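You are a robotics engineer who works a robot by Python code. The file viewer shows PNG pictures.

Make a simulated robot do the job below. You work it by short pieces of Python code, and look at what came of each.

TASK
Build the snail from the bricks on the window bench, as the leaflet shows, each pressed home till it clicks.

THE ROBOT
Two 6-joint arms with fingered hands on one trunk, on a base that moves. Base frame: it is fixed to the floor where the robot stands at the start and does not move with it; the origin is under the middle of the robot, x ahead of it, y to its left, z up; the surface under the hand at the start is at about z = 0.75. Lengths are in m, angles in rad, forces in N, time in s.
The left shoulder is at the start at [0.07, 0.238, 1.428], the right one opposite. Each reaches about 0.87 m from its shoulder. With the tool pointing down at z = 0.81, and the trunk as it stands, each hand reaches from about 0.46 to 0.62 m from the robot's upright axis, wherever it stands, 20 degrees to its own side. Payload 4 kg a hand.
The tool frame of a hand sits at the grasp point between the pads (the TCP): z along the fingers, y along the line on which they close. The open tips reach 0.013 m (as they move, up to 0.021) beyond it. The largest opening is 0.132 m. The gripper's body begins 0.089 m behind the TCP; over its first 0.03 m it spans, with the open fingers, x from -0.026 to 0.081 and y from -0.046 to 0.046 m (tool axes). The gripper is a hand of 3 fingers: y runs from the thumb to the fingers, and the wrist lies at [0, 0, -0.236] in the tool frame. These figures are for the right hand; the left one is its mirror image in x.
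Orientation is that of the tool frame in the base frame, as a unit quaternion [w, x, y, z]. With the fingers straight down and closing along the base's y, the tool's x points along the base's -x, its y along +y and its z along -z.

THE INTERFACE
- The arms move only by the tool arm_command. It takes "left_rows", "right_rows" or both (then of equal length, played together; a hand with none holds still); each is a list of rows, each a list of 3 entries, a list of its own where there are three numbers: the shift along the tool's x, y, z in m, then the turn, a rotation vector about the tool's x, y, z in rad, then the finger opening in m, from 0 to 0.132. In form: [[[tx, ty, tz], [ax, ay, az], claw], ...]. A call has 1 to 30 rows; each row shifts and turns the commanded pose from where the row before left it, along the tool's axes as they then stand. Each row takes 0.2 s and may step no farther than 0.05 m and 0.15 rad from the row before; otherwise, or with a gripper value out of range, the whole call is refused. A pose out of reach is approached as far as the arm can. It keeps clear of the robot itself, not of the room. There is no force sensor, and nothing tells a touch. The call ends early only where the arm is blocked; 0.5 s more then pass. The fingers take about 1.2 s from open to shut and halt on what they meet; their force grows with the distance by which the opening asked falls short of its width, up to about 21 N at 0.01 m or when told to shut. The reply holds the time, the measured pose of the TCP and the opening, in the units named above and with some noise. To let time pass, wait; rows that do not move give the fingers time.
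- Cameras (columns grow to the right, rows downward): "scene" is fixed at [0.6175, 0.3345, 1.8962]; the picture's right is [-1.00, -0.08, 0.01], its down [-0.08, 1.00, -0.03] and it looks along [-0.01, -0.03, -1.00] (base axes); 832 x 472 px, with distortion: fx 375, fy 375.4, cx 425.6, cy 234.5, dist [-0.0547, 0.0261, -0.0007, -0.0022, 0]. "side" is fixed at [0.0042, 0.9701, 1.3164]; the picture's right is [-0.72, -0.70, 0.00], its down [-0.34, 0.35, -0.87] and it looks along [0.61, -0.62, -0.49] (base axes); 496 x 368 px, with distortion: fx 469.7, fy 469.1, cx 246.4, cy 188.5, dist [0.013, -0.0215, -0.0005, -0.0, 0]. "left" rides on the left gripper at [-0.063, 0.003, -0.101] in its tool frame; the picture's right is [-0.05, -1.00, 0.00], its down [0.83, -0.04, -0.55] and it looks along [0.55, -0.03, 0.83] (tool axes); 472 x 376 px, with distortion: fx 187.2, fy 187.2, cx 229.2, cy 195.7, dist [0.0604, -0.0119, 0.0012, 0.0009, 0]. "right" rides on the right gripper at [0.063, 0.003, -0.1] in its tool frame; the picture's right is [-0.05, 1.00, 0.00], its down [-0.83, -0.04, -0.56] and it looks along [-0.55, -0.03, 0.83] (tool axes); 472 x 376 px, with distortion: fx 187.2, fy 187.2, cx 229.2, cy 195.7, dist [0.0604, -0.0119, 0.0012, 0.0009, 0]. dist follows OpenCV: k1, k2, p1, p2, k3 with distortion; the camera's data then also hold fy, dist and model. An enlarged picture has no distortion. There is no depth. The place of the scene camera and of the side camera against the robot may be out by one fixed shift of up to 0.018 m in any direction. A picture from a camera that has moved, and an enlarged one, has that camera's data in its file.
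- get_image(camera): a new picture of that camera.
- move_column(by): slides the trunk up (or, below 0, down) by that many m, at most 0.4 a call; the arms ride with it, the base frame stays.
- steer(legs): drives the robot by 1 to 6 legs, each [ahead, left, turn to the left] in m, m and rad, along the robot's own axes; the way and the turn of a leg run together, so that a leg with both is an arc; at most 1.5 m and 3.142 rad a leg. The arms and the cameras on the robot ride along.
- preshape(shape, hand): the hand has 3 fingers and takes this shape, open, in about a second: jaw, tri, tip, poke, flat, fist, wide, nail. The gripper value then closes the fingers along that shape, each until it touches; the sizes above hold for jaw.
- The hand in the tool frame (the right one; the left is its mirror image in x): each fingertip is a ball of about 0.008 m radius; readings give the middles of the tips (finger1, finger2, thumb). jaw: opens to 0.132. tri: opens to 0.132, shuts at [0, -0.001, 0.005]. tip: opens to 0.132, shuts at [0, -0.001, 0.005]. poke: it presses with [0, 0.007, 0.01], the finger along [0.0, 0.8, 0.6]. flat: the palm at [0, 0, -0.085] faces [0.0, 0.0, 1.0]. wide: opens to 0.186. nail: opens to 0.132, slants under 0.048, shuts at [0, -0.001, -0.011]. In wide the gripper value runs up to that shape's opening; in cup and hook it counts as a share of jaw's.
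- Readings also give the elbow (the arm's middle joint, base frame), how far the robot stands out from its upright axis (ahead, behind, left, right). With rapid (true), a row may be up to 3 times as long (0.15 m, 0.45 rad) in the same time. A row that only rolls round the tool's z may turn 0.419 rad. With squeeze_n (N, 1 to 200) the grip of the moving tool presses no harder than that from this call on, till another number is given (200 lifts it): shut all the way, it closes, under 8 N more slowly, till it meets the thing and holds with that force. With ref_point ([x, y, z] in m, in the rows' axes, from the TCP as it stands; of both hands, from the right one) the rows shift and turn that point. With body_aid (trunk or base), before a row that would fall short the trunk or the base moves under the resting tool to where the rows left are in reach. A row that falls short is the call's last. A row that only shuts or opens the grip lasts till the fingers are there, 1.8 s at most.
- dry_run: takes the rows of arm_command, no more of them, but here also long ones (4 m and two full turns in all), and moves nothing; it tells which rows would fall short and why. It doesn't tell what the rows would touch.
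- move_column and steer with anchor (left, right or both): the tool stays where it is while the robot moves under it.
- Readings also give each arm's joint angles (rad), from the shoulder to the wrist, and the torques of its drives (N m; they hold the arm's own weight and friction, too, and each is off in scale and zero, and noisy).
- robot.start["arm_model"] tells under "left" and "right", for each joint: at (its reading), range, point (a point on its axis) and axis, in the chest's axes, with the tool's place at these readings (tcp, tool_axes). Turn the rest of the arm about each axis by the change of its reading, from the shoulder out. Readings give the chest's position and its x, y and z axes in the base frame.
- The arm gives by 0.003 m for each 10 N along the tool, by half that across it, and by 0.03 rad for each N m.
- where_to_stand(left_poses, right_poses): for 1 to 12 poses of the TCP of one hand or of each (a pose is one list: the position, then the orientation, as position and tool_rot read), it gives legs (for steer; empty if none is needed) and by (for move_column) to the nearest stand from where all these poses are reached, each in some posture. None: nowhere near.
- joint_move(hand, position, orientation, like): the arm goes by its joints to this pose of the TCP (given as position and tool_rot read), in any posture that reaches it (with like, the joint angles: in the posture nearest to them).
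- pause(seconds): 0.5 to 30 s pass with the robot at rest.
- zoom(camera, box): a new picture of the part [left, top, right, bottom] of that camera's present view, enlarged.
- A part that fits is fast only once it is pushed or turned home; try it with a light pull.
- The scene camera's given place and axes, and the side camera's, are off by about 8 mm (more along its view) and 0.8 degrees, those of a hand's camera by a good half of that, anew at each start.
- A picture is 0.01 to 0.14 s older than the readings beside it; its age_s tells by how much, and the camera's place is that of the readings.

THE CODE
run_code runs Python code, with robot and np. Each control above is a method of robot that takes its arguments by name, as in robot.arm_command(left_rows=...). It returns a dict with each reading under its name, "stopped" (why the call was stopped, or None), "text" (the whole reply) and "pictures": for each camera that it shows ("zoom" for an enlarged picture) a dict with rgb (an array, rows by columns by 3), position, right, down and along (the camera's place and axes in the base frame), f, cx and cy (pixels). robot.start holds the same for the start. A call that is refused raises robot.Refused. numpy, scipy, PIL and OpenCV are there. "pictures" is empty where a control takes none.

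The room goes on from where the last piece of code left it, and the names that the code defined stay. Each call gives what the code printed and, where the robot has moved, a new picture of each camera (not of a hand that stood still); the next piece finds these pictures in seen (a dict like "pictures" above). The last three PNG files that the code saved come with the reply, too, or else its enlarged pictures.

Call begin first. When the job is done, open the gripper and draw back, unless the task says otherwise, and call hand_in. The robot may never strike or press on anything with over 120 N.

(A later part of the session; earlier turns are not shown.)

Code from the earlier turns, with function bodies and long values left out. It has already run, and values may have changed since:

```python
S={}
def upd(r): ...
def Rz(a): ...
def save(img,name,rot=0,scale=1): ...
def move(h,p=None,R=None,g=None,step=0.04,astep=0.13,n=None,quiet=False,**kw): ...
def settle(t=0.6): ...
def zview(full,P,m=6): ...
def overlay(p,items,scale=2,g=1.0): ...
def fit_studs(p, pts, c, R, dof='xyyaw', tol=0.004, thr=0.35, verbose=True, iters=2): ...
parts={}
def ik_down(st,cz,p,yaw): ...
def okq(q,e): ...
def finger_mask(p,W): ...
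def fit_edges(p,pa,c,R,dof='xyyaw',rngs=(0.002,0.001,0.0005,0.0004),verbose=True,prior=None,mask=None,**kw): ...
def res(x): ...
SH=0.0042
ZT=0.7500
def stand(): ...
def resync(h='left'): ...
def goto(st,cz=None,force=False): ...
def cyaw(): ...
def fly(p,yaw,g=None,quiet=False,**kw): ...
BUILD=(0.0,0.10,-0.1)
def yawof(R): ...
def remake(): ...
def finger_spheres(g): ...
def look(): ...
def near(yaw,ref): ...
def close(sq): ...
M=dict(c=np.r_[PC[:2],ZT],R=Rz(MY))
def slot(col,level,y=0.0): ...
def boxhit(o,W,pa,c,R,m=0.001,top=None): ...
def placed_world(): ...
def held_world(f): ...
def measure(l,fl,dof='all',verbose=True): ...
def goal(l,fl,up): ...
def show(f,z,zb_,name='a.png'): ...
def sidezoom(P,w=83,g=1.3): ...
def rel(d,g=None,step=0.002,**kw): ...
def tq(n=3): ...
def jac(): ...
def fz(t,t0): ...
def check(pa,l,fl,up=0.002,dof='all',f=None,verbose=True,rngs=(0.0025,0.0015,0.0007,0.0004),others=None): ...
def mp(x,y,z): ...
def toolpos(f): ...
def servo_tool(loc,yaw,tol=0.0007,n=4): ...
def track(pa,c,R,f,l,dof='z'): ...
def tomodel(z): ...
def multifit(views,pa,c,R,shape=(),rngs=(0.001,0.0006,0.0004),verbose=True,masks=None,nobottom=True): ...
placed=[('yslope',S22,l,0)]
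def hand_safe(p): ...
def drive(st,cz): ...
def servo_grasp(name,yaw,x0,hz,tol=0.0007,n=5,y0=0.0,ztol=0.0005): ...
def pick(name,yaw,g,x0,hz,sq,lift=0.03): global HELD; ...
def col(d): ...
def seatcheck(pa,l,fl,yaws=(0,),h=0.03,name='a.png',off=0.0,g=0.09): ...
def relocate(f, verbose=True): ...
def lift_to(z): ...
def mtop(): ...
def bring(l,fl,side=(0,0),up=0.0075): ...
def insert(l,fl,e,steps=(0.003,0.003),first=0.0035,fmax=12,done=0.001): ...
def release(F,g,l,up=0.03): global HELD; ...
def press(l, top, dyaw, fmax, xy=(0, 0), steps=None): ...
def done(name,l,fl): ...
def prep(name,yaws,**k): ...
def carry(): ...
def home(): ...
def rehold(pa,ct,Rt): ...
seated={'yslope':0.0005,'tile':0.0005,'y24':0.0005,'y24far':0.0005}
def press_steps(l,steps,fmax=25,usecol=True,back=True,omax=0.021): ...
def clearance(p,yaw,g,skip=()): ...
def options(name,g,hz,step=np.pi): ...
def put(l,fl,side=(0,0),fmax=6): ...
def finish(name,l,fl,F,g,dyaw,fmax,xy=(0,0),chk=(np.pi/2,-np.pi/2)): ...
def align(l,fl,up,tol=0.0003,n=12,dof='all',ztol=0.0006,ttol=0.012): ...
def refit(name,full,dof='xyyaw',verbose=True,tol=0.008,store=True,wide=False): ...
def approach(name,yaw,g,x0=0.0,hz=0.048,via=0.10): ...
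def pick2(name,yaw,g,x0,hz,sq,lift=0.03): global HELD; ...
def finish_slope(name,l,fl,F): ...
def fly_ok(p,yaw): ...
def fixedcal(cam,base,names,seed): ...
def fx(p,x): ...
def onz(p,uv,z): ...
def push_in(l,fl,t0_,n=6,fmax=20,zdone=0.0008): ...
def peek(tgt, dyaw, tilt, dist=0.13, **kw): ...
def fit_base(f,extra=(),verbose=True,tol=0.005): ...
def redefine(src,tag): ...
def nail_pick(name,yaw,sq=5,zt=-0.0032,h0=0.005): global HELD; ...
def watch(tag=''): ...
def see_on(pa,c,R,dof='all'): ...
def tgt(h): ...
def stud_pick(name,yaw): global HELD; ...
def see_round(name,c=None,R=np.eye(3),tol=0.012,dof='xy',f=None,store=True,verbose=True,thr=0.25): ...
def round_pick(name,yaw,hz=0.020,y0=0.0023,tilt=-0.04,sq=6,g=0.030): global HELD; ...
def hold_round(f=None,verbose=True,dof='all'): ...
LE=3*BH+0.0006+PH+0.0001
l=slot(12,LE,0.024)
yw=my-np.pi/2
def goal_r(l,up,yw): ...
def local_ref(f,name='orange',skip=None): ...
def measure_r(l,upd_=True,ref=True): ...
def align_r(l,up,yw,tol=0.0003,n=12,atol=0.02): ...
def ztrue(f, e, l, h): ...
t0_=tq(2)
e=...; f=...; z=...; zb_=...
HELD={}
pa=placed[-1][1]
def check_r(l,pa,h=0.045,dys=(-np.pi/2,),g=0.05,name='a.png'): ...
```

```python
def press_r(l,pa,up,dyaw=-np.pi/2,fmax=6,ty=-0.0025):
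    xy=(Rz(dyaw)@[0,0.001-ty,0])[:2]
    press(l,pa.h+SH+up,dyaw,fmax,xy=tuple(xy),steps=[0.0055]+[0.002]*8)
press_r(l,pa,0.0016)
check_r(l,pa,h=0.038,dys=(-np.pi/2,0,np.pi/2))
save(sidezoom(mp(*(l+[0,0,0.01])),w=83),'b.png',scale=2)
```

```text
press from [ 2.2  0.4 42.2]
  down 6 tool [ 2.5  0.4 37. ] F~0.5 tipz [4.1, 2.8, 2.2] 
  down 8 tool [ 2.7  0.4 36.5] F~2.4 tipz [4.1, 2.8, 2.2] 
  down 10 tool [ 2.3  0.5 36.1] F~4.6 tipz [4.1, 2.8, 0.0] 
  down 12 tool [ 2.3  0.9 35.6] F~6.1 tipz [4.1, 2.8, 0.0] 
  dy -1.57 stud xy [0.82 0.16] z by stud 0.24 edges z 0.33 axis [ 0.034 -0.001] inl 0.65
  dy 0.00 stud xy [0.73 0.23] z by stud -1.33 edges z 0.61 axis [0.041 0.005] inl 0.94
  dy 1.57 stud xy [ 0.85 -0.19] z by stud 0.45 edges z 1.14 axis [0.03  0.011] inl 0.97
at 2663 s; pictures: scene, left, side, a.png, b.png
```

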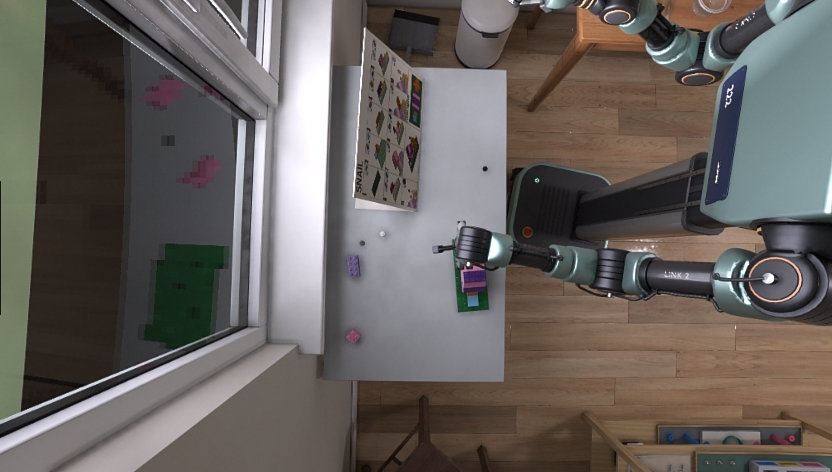

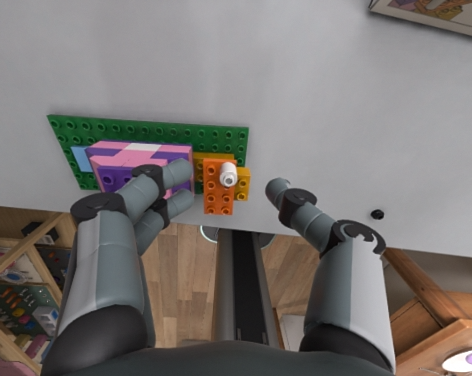

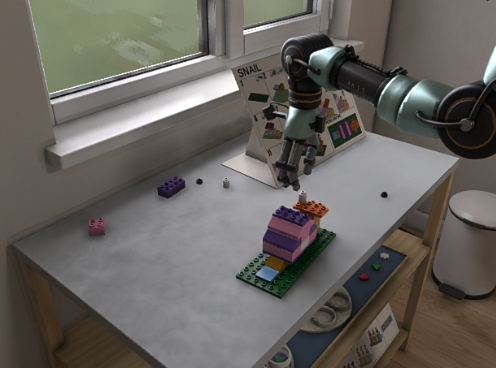

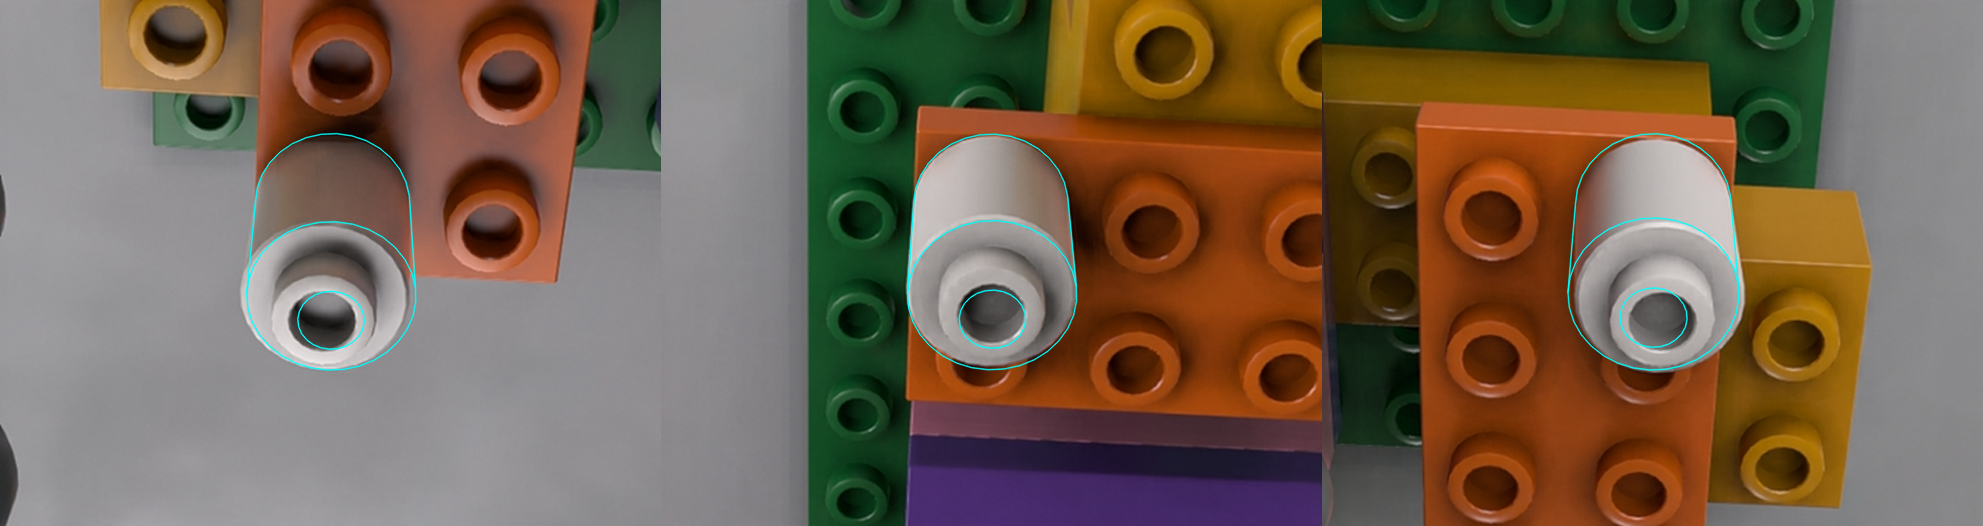

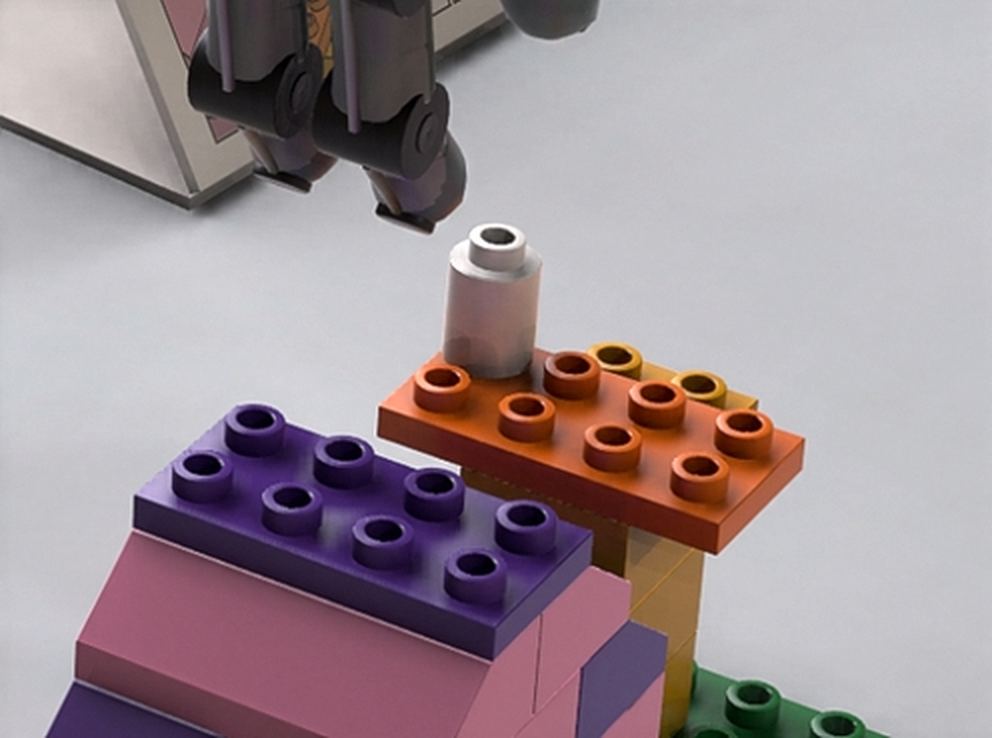

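```python
press_r(l,pa,0.0004,dyaw=np.pi/2,fmax=5.5)
check_r(l,pa,h=0.038,dys=(np.pi/2,0,-np.pi/2))
save(sidezoom(mp(*(l+[0,0,0.01])),w=83),'b.png',scale=2)
```

```text
press from [-2.7 -0.4 41.4]
  down 6 tool [-2.5 -0.4 36. ] F~1.5 tipz [5.2, 4.2, 2.7] 
  down 8 tool [-2.3 -0.1 35.8] F~3.0 tipz [4.8, 4.2, 2.5] 
  down 10 tool [-1.7  0.1 35.6] F~5.5 tipz [4.8, 4.2, 2.5] 
  dy 1.57 stud xy [0.23 0.12] z by stud -0.19 edges z 0.71 axis [0.004 0.015] inl 0.97
  dy 0.00 stud xy [0.3  0.46] z by stud -0.59 edges z 0.26 axis [0.015 0.015] inl 0.96
  dy -1.57 stud xy [0.22 0.18] z by stud 0.31 edges z 0.10 axis [0.01  0.003] inl 0.76
at 2728 s; pictures: scene, left, side, a.png, b.png
```

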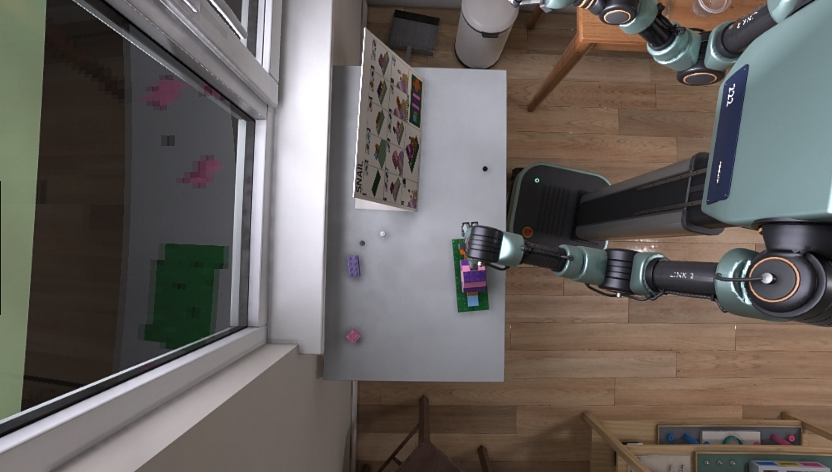

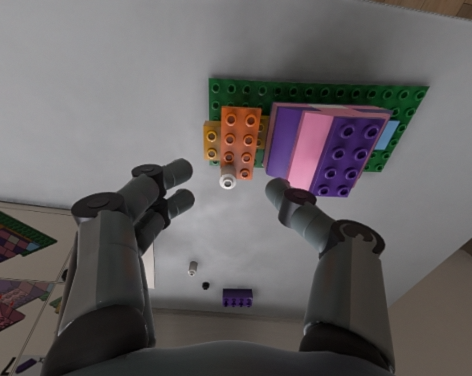

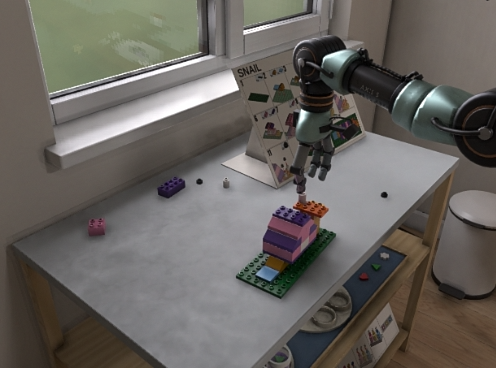

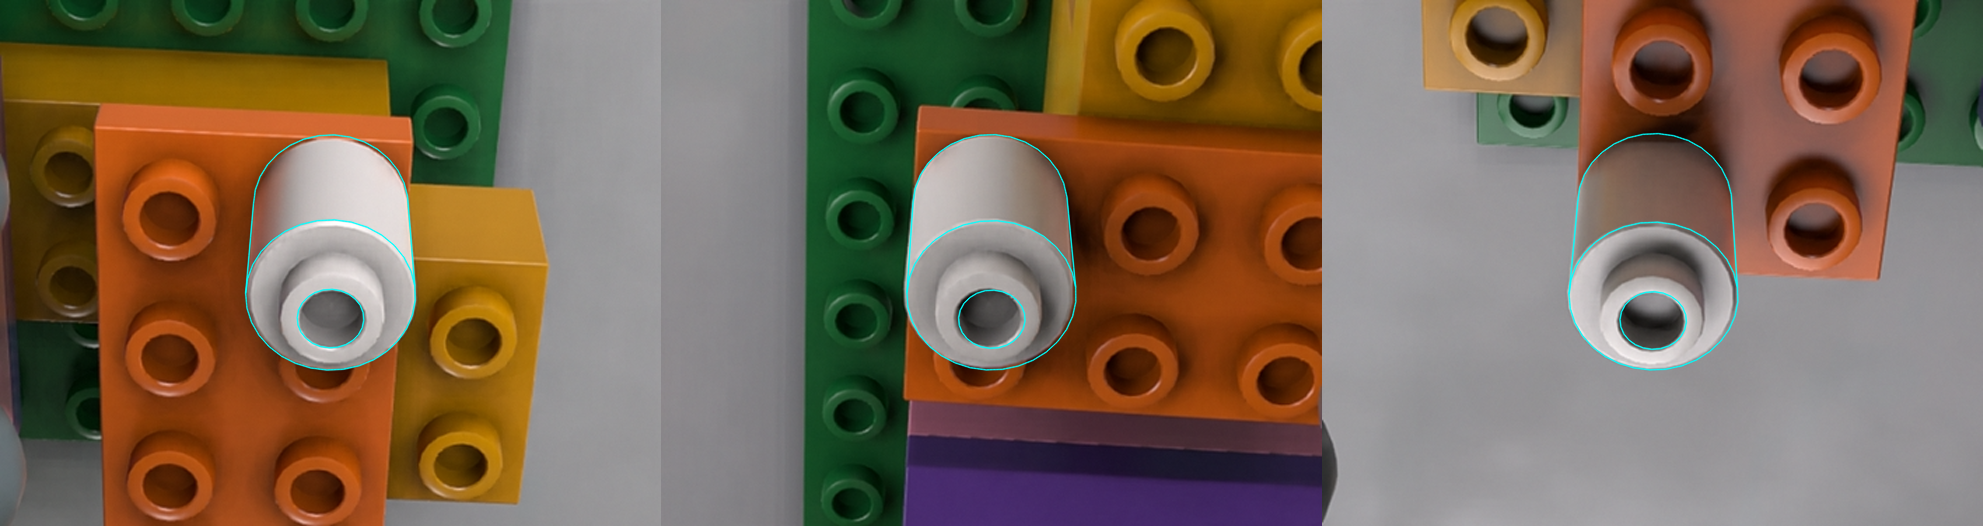

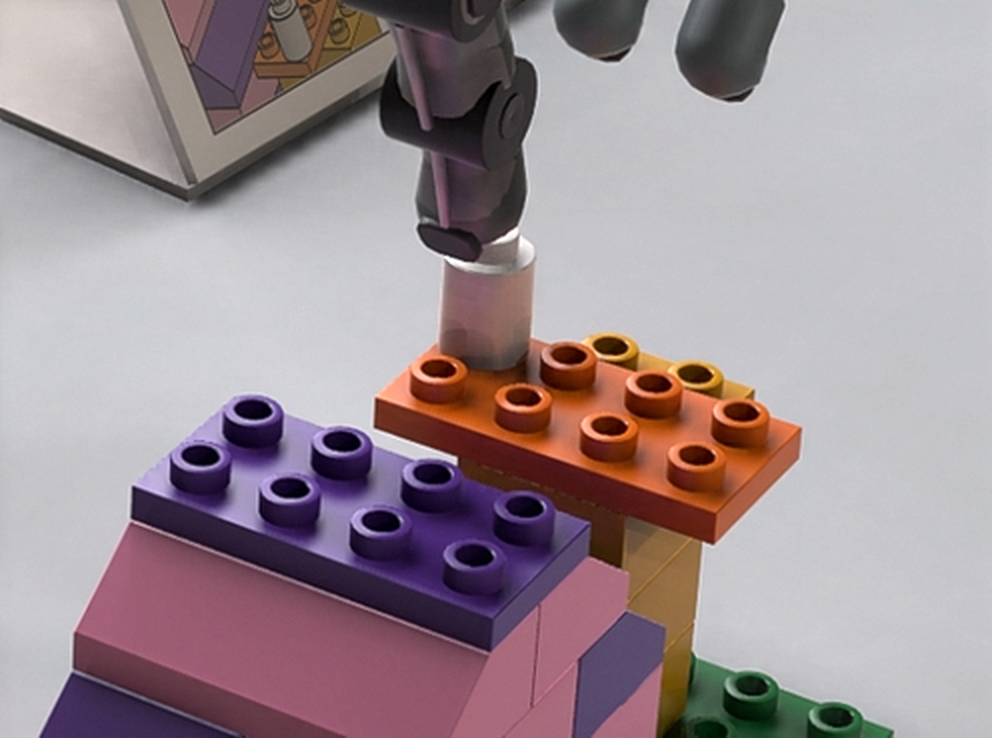

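```python
seated['wr_b']=0.0001
st=(0.04,0.2,-0.6)
for cz,p_ in ((1.40,(0.595,0.232,0.905)),(1.40,(0.66,0.30,0.87)),(1.33,(0.66,0.30,0.87)),(1.33,(0.71,0.295,0.83)),(1.28,(0.71,0.295,0.83)),(1.28,(0.743,0.291,0.80)),(1.28,(0.743,0.291,0.77))):
    q,e=ik_down(st,cz,p_,-3.3); print(cz,p_,np.round(q,2),okq(q,e))
drive(st,1.40)
def anchor_to(cz):
    r=upd(robot.move_column(by=float(cz-S['chest position'][2]),anchor='left')); resync()
    assert not r['stopped'],r['stopped']
fly([0.66,0.30,0.87],-3.3,g=0.04,quiet=True); anchor_to(1.33)
fly([0.71,0.295,0.83],-3.3,quiet=True,step=0.02); anchor_to(1.28)
v=parts['wr_a']; pa=v['pa']
f,z,c,c2,R2,inl=see_round('wr_a'); i1=overlay(z,[(pa,c,np.eye(3))],scale=1.4)
fly(v['c']+[0,0,0.055],-3.3,quiet=True,step=0.015); f,z,c,c2,R2,inl=see_round('wr_a',tol=0.005)
save(np.hstack([i1,overlay(z,[(pa,c,np.eye(3))],scale=1.4)]),'a.png')
```

```text
1.4 (0.595, 0.232, 0.905) [ 0.09  0.34  0.    1.7   0.35 -1.78 -1.09] True
1.4 (0.66, 0.3, 0.87) [ 0.15  0.51  0.    1.4   0.5  -1.58 -1.21] True
1.33 (0.66, 0.3, 0.87) [ 0.16  0.6   0.    1.59  0.61 -1.75 -1.12] True
1.33 (0.71, 0.295, 0.83) [ 0.33  0.51  0.    1.25  0.48 -1.62 -1.29] True
1.28 (0.71, 0.295, 0.83) [ 0.34  0.56  0.    1.38  0.54 -1.75 -1.23] True
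1.28 (0.743, 0.291, 0.8) [ 0.47  0.5   0.    1.11  0.45 -1.63 -1.35] True
1.28 (0.743, 0.291, 0.77) [ 0.48  0.48  0.    1.01  0.42 -1.54 -1.38] True
stand (0.0433, 0.1965, -0.603) chest z 1.4069 hand [0.5947 0.2318 0.9067] clear 0.03
  wr_a stud [0.7414 0.2912 0.75  ] edges [0.7413 0.2912 0.75  ] inl 0.64 moved [-1.4  0.   0. ]
  wr_a stud [0.7423 0.2912 0.75  ] edges [0.7423 0.2912 0.75  ] inl 0.63 moved [ 0.9 -0.   0. ]
at 2746 s; pictures: scene, right, left, side, a.png
```

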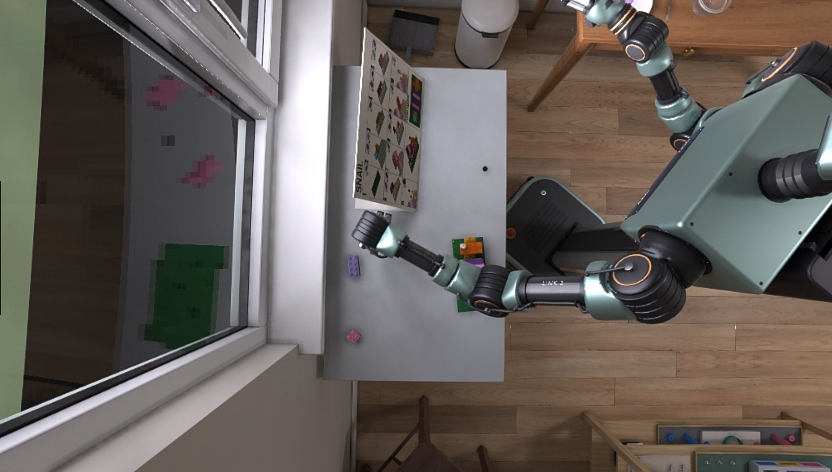

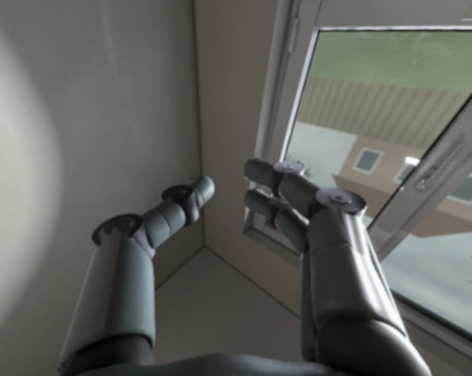

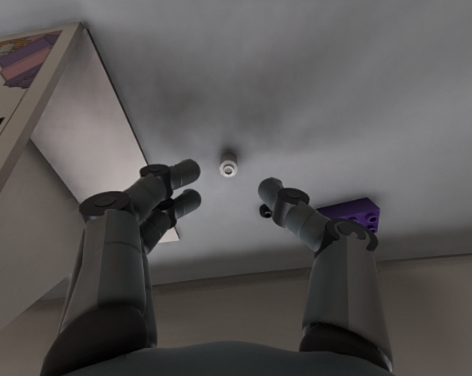

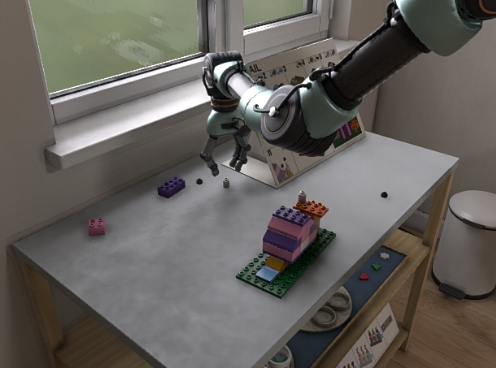

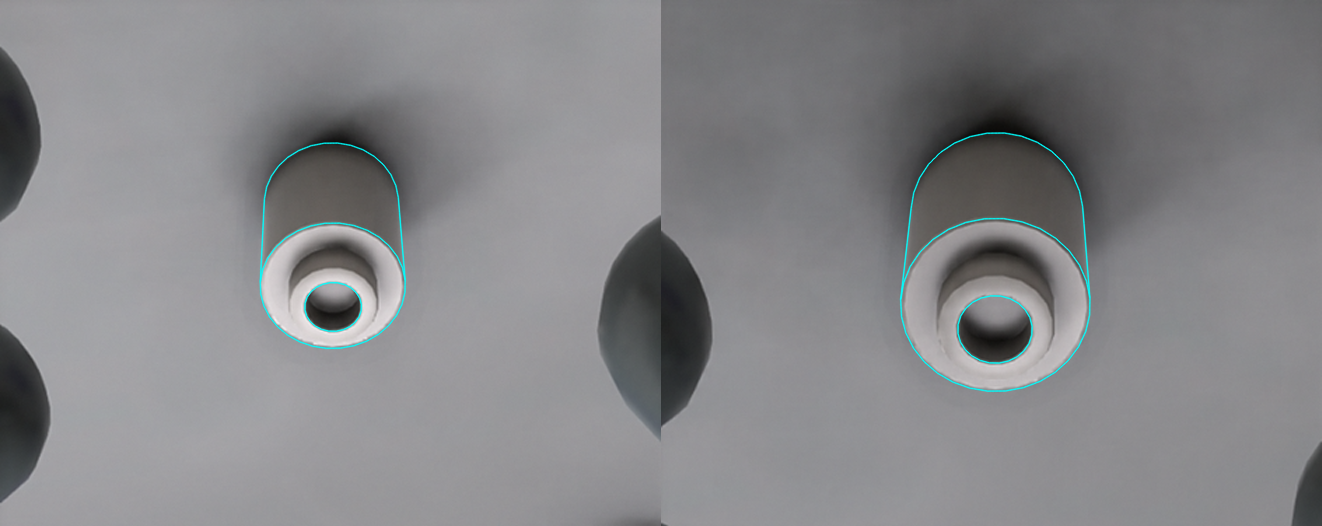

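```python
print(S['left_elbow'])
round_pick('wr_a',-3.3,hz=0.021,y0=0.0036,tilt=-0.02,sq=3.5)
print(S['left_elbow'])
```

```text
[0.4417, 0.4073, 1.0408]
  err [ 0.58  0.53 -0.5 ] inl 0.72
  err [-0.23 -0.81 -0.38] inl 0.75
  err [-0.59  0.05 -0.4 ] inl 0.78
  err [1.15 0.19 0.94] inl 0.74
  err [-0.24  0.65 -0.7 ] inl 0.77
  err [-1.21  0.3  -0.48] inl 0.77
  err [ 1.26 -0.88  1.12] inl 0.70
  grip 0.0059 [[-0.0121, 0.0105, 0.0063], [0.0122, 0.0102, 0.0044], [-0.0004, -0.0127, 0.0038]]
  held: stud [ 0.09  0.92 23.96] edges [-0.9   1.02 21.41] axis [ 0.028 -0.001] inl 0.85 grip 0.0059 [[-0.0121, 0.0105, 0.0063], [0.0122, 0.0102, 0.0044], [-0.0004, -0.0127, 0.0038]]
  held: stud [ 0.02  0.94 23.96] edges [-2.61  0.84 18.81] axis [0.022 0.01 ] inl 0.87 grip 0.0059 [[-0.0121, 0.0105, 0.0063], [0.0122, 0.0102, 0.0044], [-0.0004, -0.0127, 0.0038]]
  held: stud [ 0.02  0.95 23.96] edges [ 0.6   1.04 24.93] axis [-0.002 -0.   ] inl 0.83 grip 0.0059 [[-0.0121, 0.0105, 0.0063], [0.0122, 0.0102, 0.0044], [-0.0004, -0.0127, 0.0038]]
[0.4442, 0.4049, 1.0475]
at 2762 s; pictures: scene, right, left, side, a.png
```

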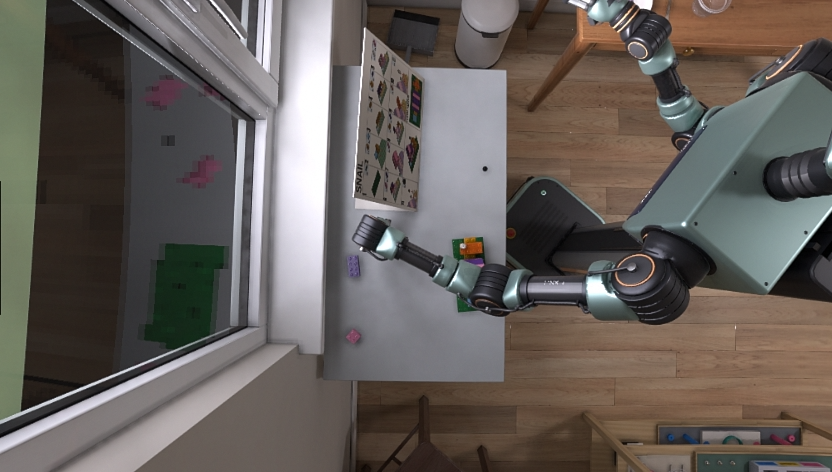

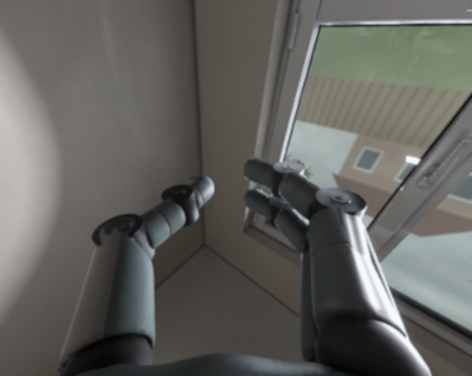

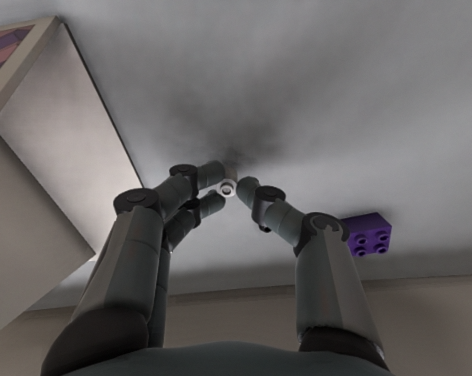

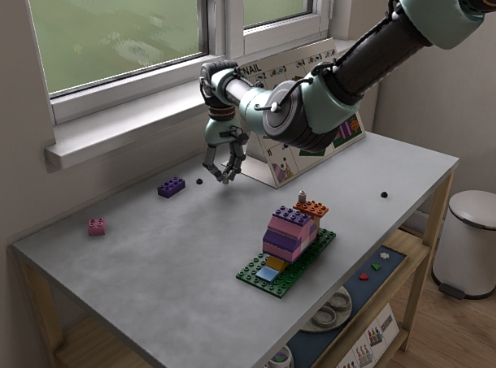

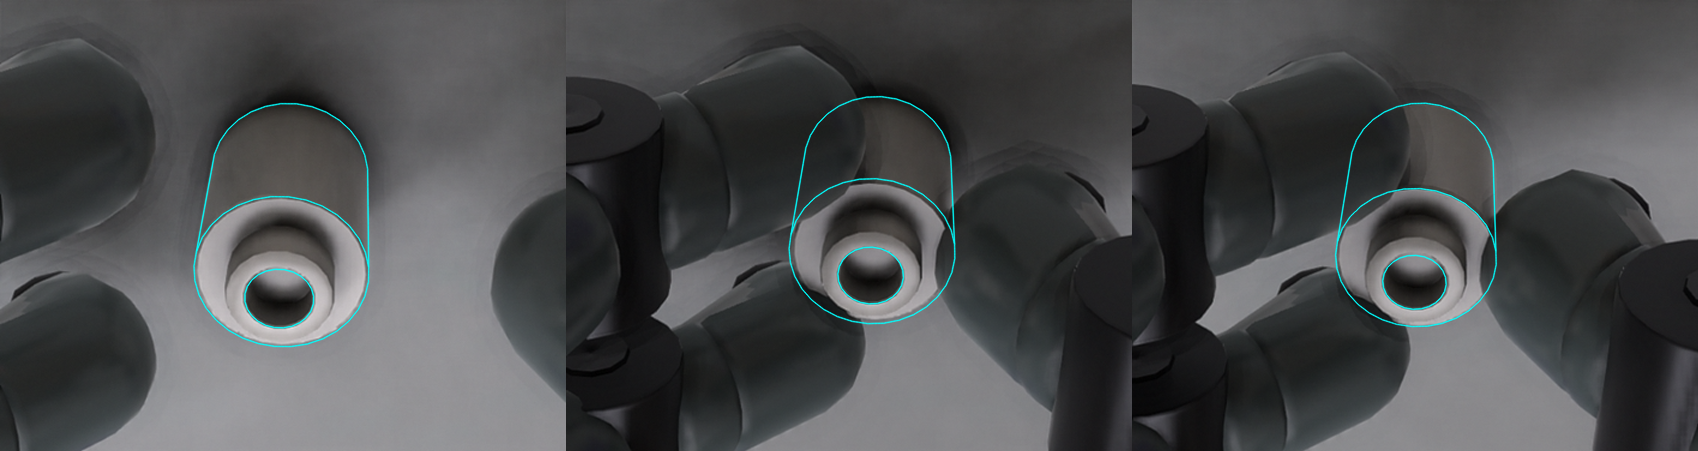

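```python
col(-0.0123); move('left',g=0.026,quiet=True); settle(0.6); HELD={}
f,z,c,c2,R2,inl=see_round('wr_a',tol=0.005); print((f['pt']-c)*1000)
col(0.0200-(f['pt'][2]-ZT)); f,z,c,c2,R2,inl=see_round('wr_a',tol=0.004); print(Rz(-3.3).T@(f['pt']-c)*1000); i1=overlay(z,[(pa,c,np.eye(3))],scale=1.2)
close(3.5)
f=look(); HELD=dict(name='wr_a',pa=pa,ct=f['Rt'].T@(c-f['pt']),Rt=f['Rt'].T@Rz(-3.3))
f,z,c,R,inl=hold_round(f,dof='xytilt'); i2=overlay(z,[(pa,c,R)],scale=1.2)
col(0.004); hold_round(dof='xytilt'); col(0.008); f,z,c,R,inl=hold_round(dof='xytilt')
save(np.hstack([i1,i2,overlay(z,[(pa,c,R)],scale=1.2)]),'a.png')
```

```text
wr_a stud [0.7422 0.2938 0.75  ] edges [0.7424 0.2937 0.75  ] inl 0.70 moved [-0.5  2.9  0. ]
[ 0.7893  1.1368 22.4161]
  wr_a stud [0.7428 0.2938 0.75  ] edges [0.743  0.2937 0.75  ] inl 0.70 moved [ 0.6 -0.   0. ]
[-0.6082 -1.1047 20.3839]
  grip 0.005 [[-0.0117, 0.011, 0.0049], [0.0125, 0.0105, 0.0057], [-0.0008, -0.0124, 0.0034]]
  held: stud [ 0.24  1.57 20.37] edges [ 0.35  1.39 20.37] axis [0.007 0.011] inl 0.82 grip 0.005 [[-0.0117, 0.011, 0.0049], [0.0125, 0.0105, 0.0057], [-0.0008, -0.0124, 0.0034]]
  held: stud [ 0.23  1.56 20.37] edges [ 0.34  1.34 20.37] axis [0.004 0.012] inl 0.79 grip 0.005 [[-0.0117, 0.011, 0.0049], [0.0125, 0.0105, 0.0057], [-0.0008, -0.0124, 0.0034]]
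  held: stud [ 0.23  1.57 20.37] edges [ 0.26  1.59 20.37] axis [-0.001 -0.   ] inl 0.82 grip 0.005 [[-0.0117, 0.011, 0.0049], [0.0125, 0.0105, 0.0057], [-0.0008, -0.0124, 0.0034]]
at 2771 s; pictures: scene, left, side, a.png
```

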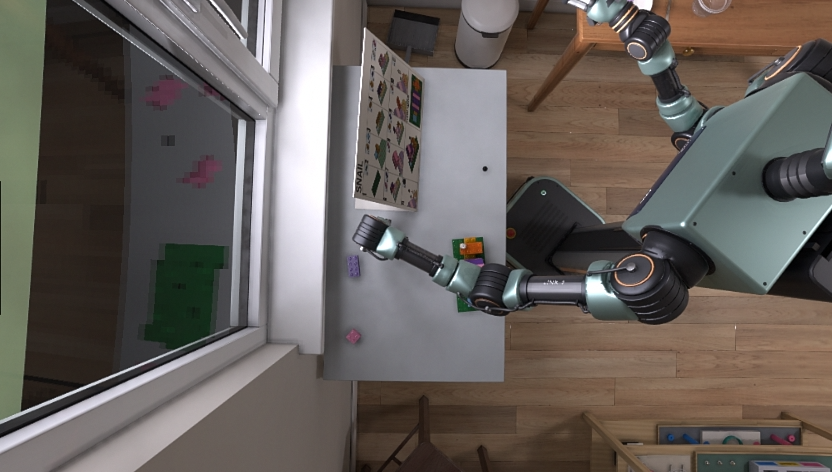

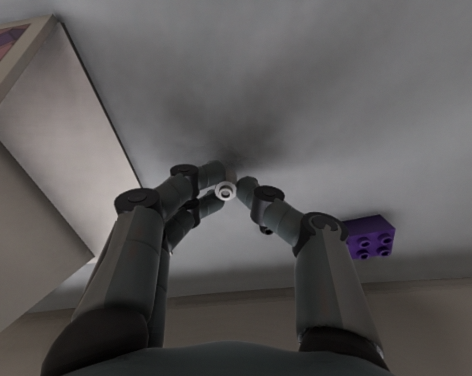

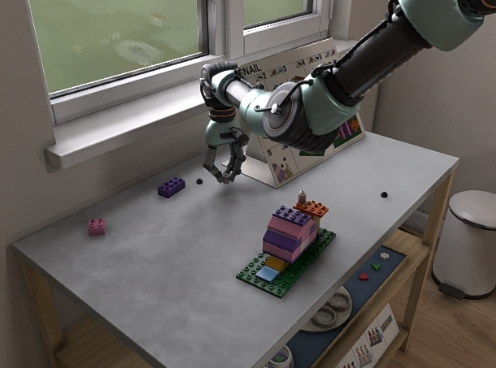

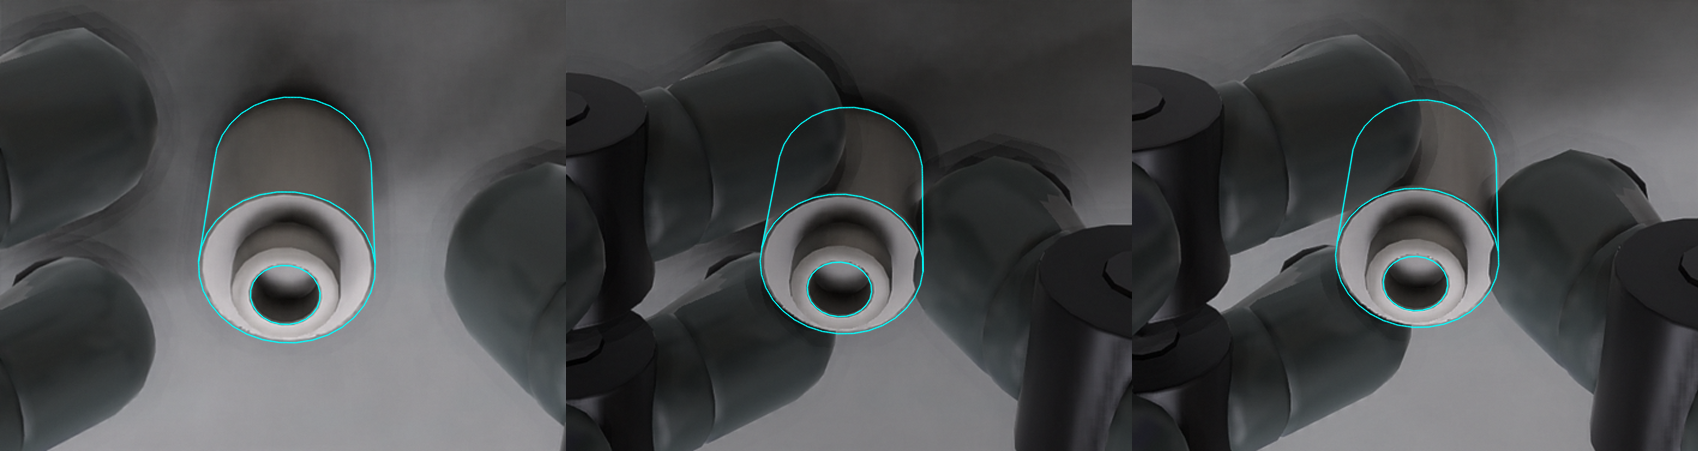

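```python
fly([0.71,0.30,0.805],-3.3,step=0.015,quiet=True); col(0.05); hold_round(dof='xy')
fly([0.66,0.30,0.835],-2.8,step=0.015,astep=0.1,quiet=True); col(1.40-S['chest position'][2]); hold_round(dof='xy')
x,y,h=stand(); q_=Rz(h)@[0.44,0.34,0]+[x,y,0.905]; fly(q_,h-1.35,step=0.02,astep=0.1,quiet=True); hold_round(dof='xy')
assert abs(HELD['ct'][0])<0.001
goto(BUILD,1.40); hold_round(dof='xy')
l=slot(12,LE,-0.024); my=yawof(M['R']); yw=my-np.pi/2
fly(mp(l[0],l[1],0.15),yw,step=0.02,astep=0.1,quiet=True)
f,z,zb_,e,a=measure_r(l)
p_,R_=goal_r(l,0.014,yw); move('left',p_,R_,step=0.015,quiet=True)
f,z,zb_,e,a=align_r(l,0.0075,yw); show(f,z,zb_); save(sidezoom(mp(*(l+[0,0,0.01])),w=83),'b.png',scale=2)
```

```text
held: stud [ 0.25  1.63 20.37] edges [ 0.31  1.55 20.37] axis [0.003 0.029] inl 0.81 grip 0.005 [[-0.012, 0.0104, 0.0063], [0.0125, 0.0105, 0.0057], [-0.0008, -0.0124, 0.0034]]
  held: stud [ 0.24  1.74 20.37] edges [ 0.28  1.61 20.37] axis [0.002 0.025] inl 0.76 grip 0.005 [[-0.012, 0.0104, 0.0063], [0.0125, 0.0105, 0.0057], [-0.0008, -0.0124, 0.0034]]
  held: stud [ 0.05  1.97 20.37] edges [ 0.05  1.75 20.37] axis [0.005 0.027] inl 0.85 grip 0.0049 [[-0.012, 0.0104, 0.0063], [0.0125, 0.0105, 0.0057], [-0.0001, -0.0121, 0.0049]]
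stand (-0.0022, 0.1039, -0.095) chest z 1.4 hand [0.4713 0.3965 0.9054] clear 0.117
  held: stud [-0.05  2.03 20.37] edges [ 0.07  1.86 20.37] axis [0.006 0.027] inl 0.85 grip 0.0049 [[-0.012, 0.0104, 0.0063], [0.0125, 0.0105, 0.0057], [-0.0001, -0.0121, 0.0049]]
  part vs slot mm [ 2.49 -0.42 57.03] axis [ 0.039 -0.009] inl 0.92 in tool [ 0.46  1.58 20.37] ref [-0.17  0.7 ] grip 0.0049
  part vs slot mm [-0.78 -0.68 12.86] axis [0.003 0.001] inl 0.82 in tool [ 0.41  1.63 20.37] ref [-0.12  0.63] grip 0.0047
  part vs slot mm [0.52 0.06 8.  ] axis [0.003 0.003] inl 0.85 in tool [ 0.33  1.66 20.37] ref [-0.16  0.62] grip 0.0047
  part vs slot mm [-0.44 -0.09  7.04] axis [0.004 0.002] inl 0.77 in tool [ 0.4   1.59 20.37] ref [-0.07  0.68] grip 0.0047
  part vs slot mm [-0.26 -0.21  8.08] axis [0.003 0.   ] inl 0.82 in tool [ 0.37  1.62 20.37] ref [-0.12  0.63] grip 0.0047
at 2793 s; pictures: scene, right, left, side, a.png, b.png
```

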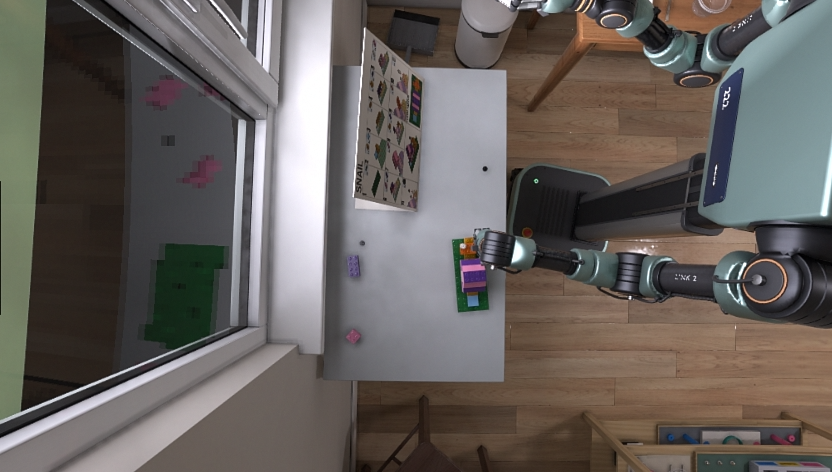

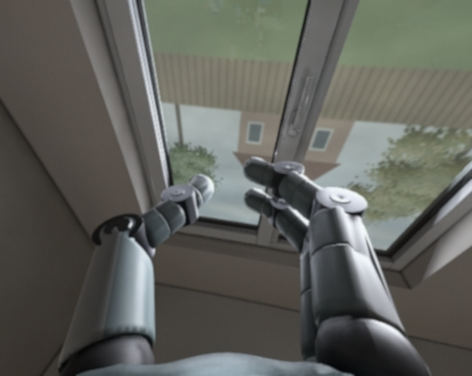

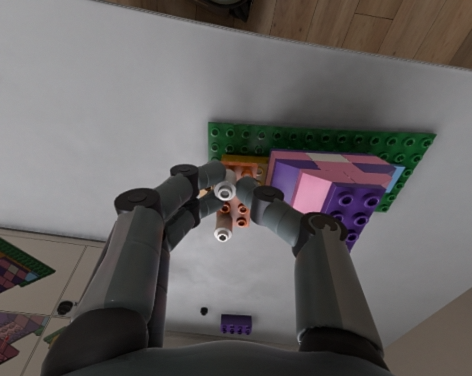

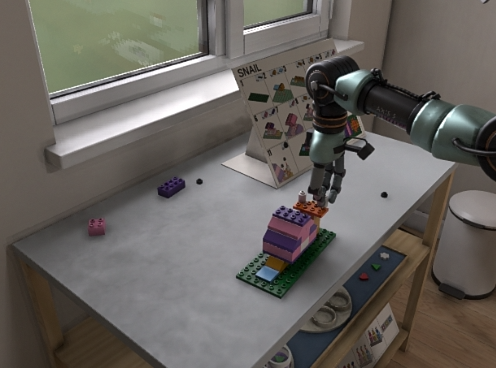

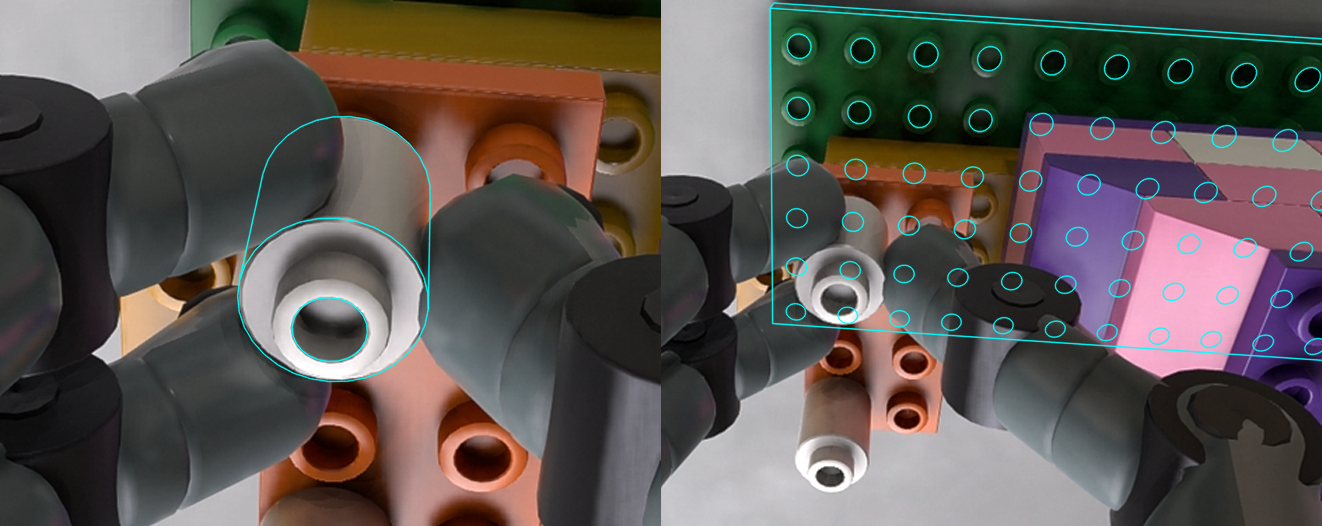

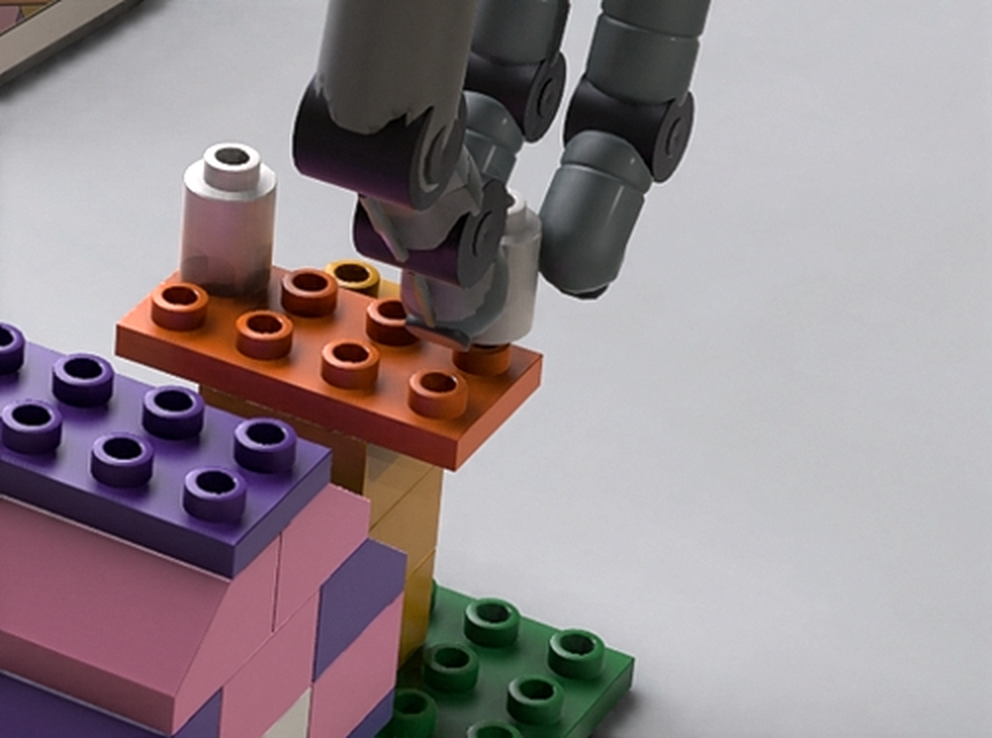

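```python
t0_=tq(2)
for d in (e[2]-0.003,0.002,0.002,0.002):
    col(-d); f,z,zb_,e,a=measure_r(l); F=fz(tq(2),t0_); zt=ztrue(f,e,l,0.012); print('     F~%.1f'%F,'z on axis %.2f'%(zt*1000))
    if F>4.5 or np.abs(a[:2]).max()>0.05: break
show(f,z,zb_); save(sidezoom(mp(*(l+[0,0,0.01])),w=83),'b.png',scale=2)
```

```text
part vs slot mm [-0.08  0.01  3.22] axis [ 0.005 -0.013] inl 0.79 in tool [ 0.66  1.56 20.36] ref [-0.13  0.6 ] grip 0.0048
     F~0.4 z on axis 3.24
  part vs slot mm [-0.09 -0.    2.35] axis [0.004 0.009] inl 0.79 in tool [ 0.58  1.53 20.36] ref [-0.03  0.38] grip 0.0048
     F~1.8 z on axis 2.34
  part vs slot mm [-0.02  0.03  0.71] axis [0.015 0.047] inl 0.77 in tool [ 0.12  1.39 20.36] ref [0.02 0.35] grip 0.0052
     F~1.7 z on axis 0.76
  part vs slot mm [-0.08  0.13 -0.69] axis [0.019 0.034] inl 0.79 in tool [ 0.33  1.4  20.36] ref [0.01 0.36] grip 0.0055
     F~2.3 z on axis -0.47
at 2803 s; pictures: scene, right, left, side, a.png, b.png
```

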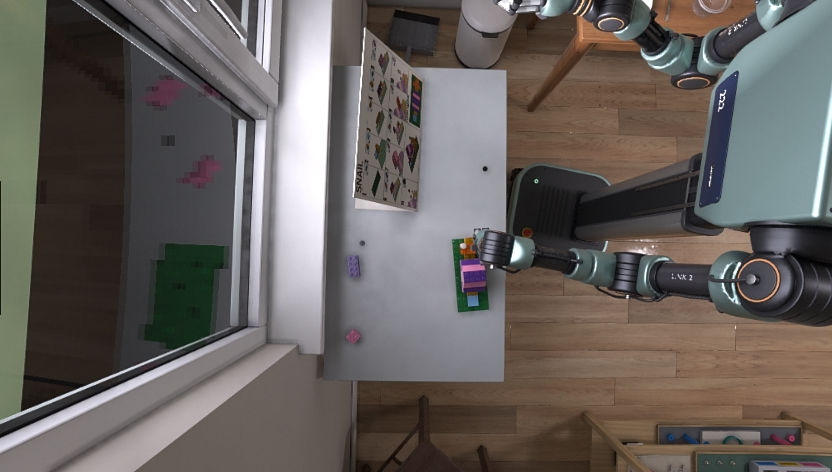

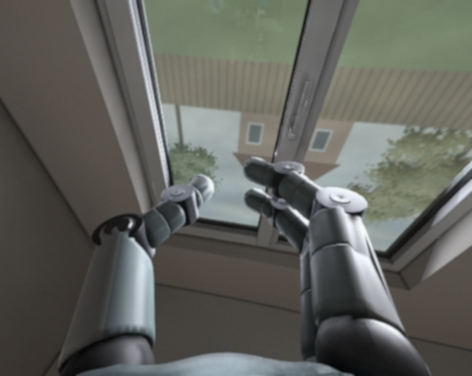

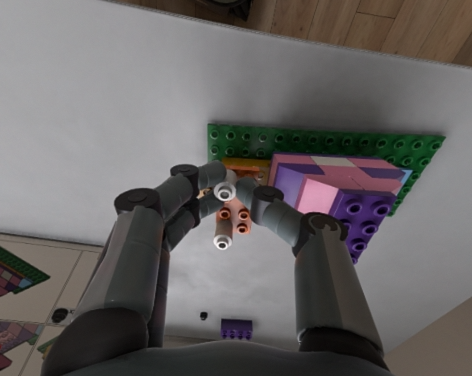

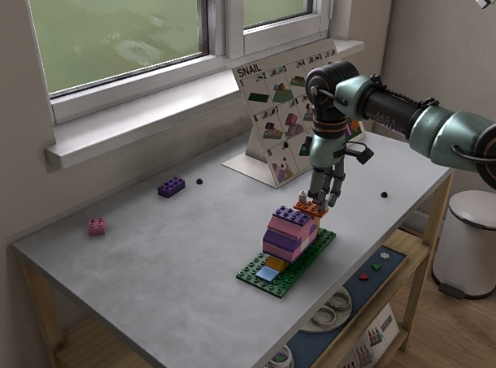

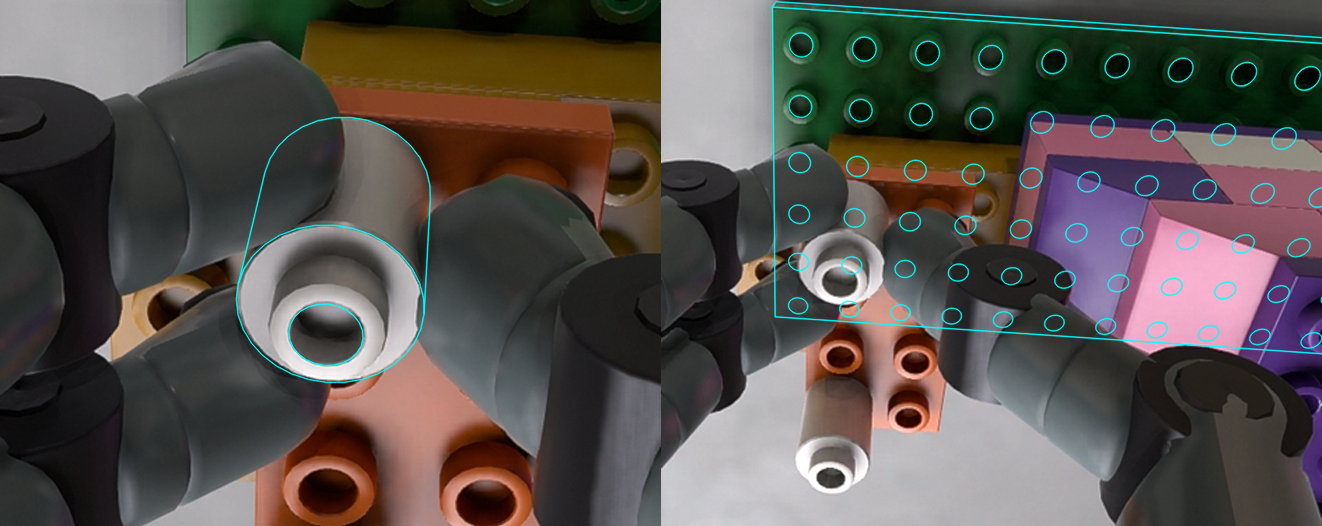

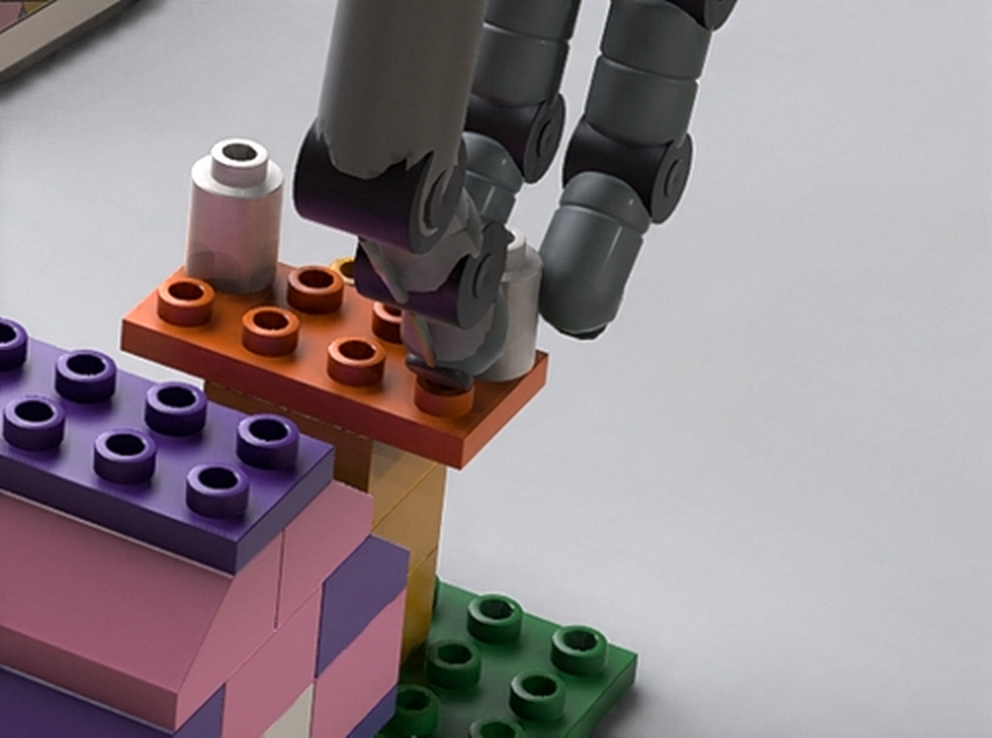

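```python
col(0.0015); move('left',g=0.026,quiet=True); settle(0.6); HELD={}
col(0.012); look(); rel([0,0,0.024],step=0.012); look()
done('wr_a',l,0); pa=placed[-1][1]
check_r(l,pa,h=0.040,dys=(-np.pi/2,0,np.pi/2))
save(sidezoom(mp(*(l+[0,0.02,0.01])),w=83),'b.png',scale=2)
```

```text
dy -1.57 stud xy [0.28 0.54] z by stud 0.95 edges z -0.03 axis [0.011 0.021] inl 0.83
  dy 0.00 stud xy [0.2  0.42] z by stud -0.38 edges z 0.70 axis [0.021 0.011] inl 0.87
  dy 1.57 stud xy [0.35 0.43] z by stud -0.75 edges z 0.95 axis [0.008 0.034] inl 0.89
at 2818 s; pictures: scene, right, left, side, a.png, b.png
```

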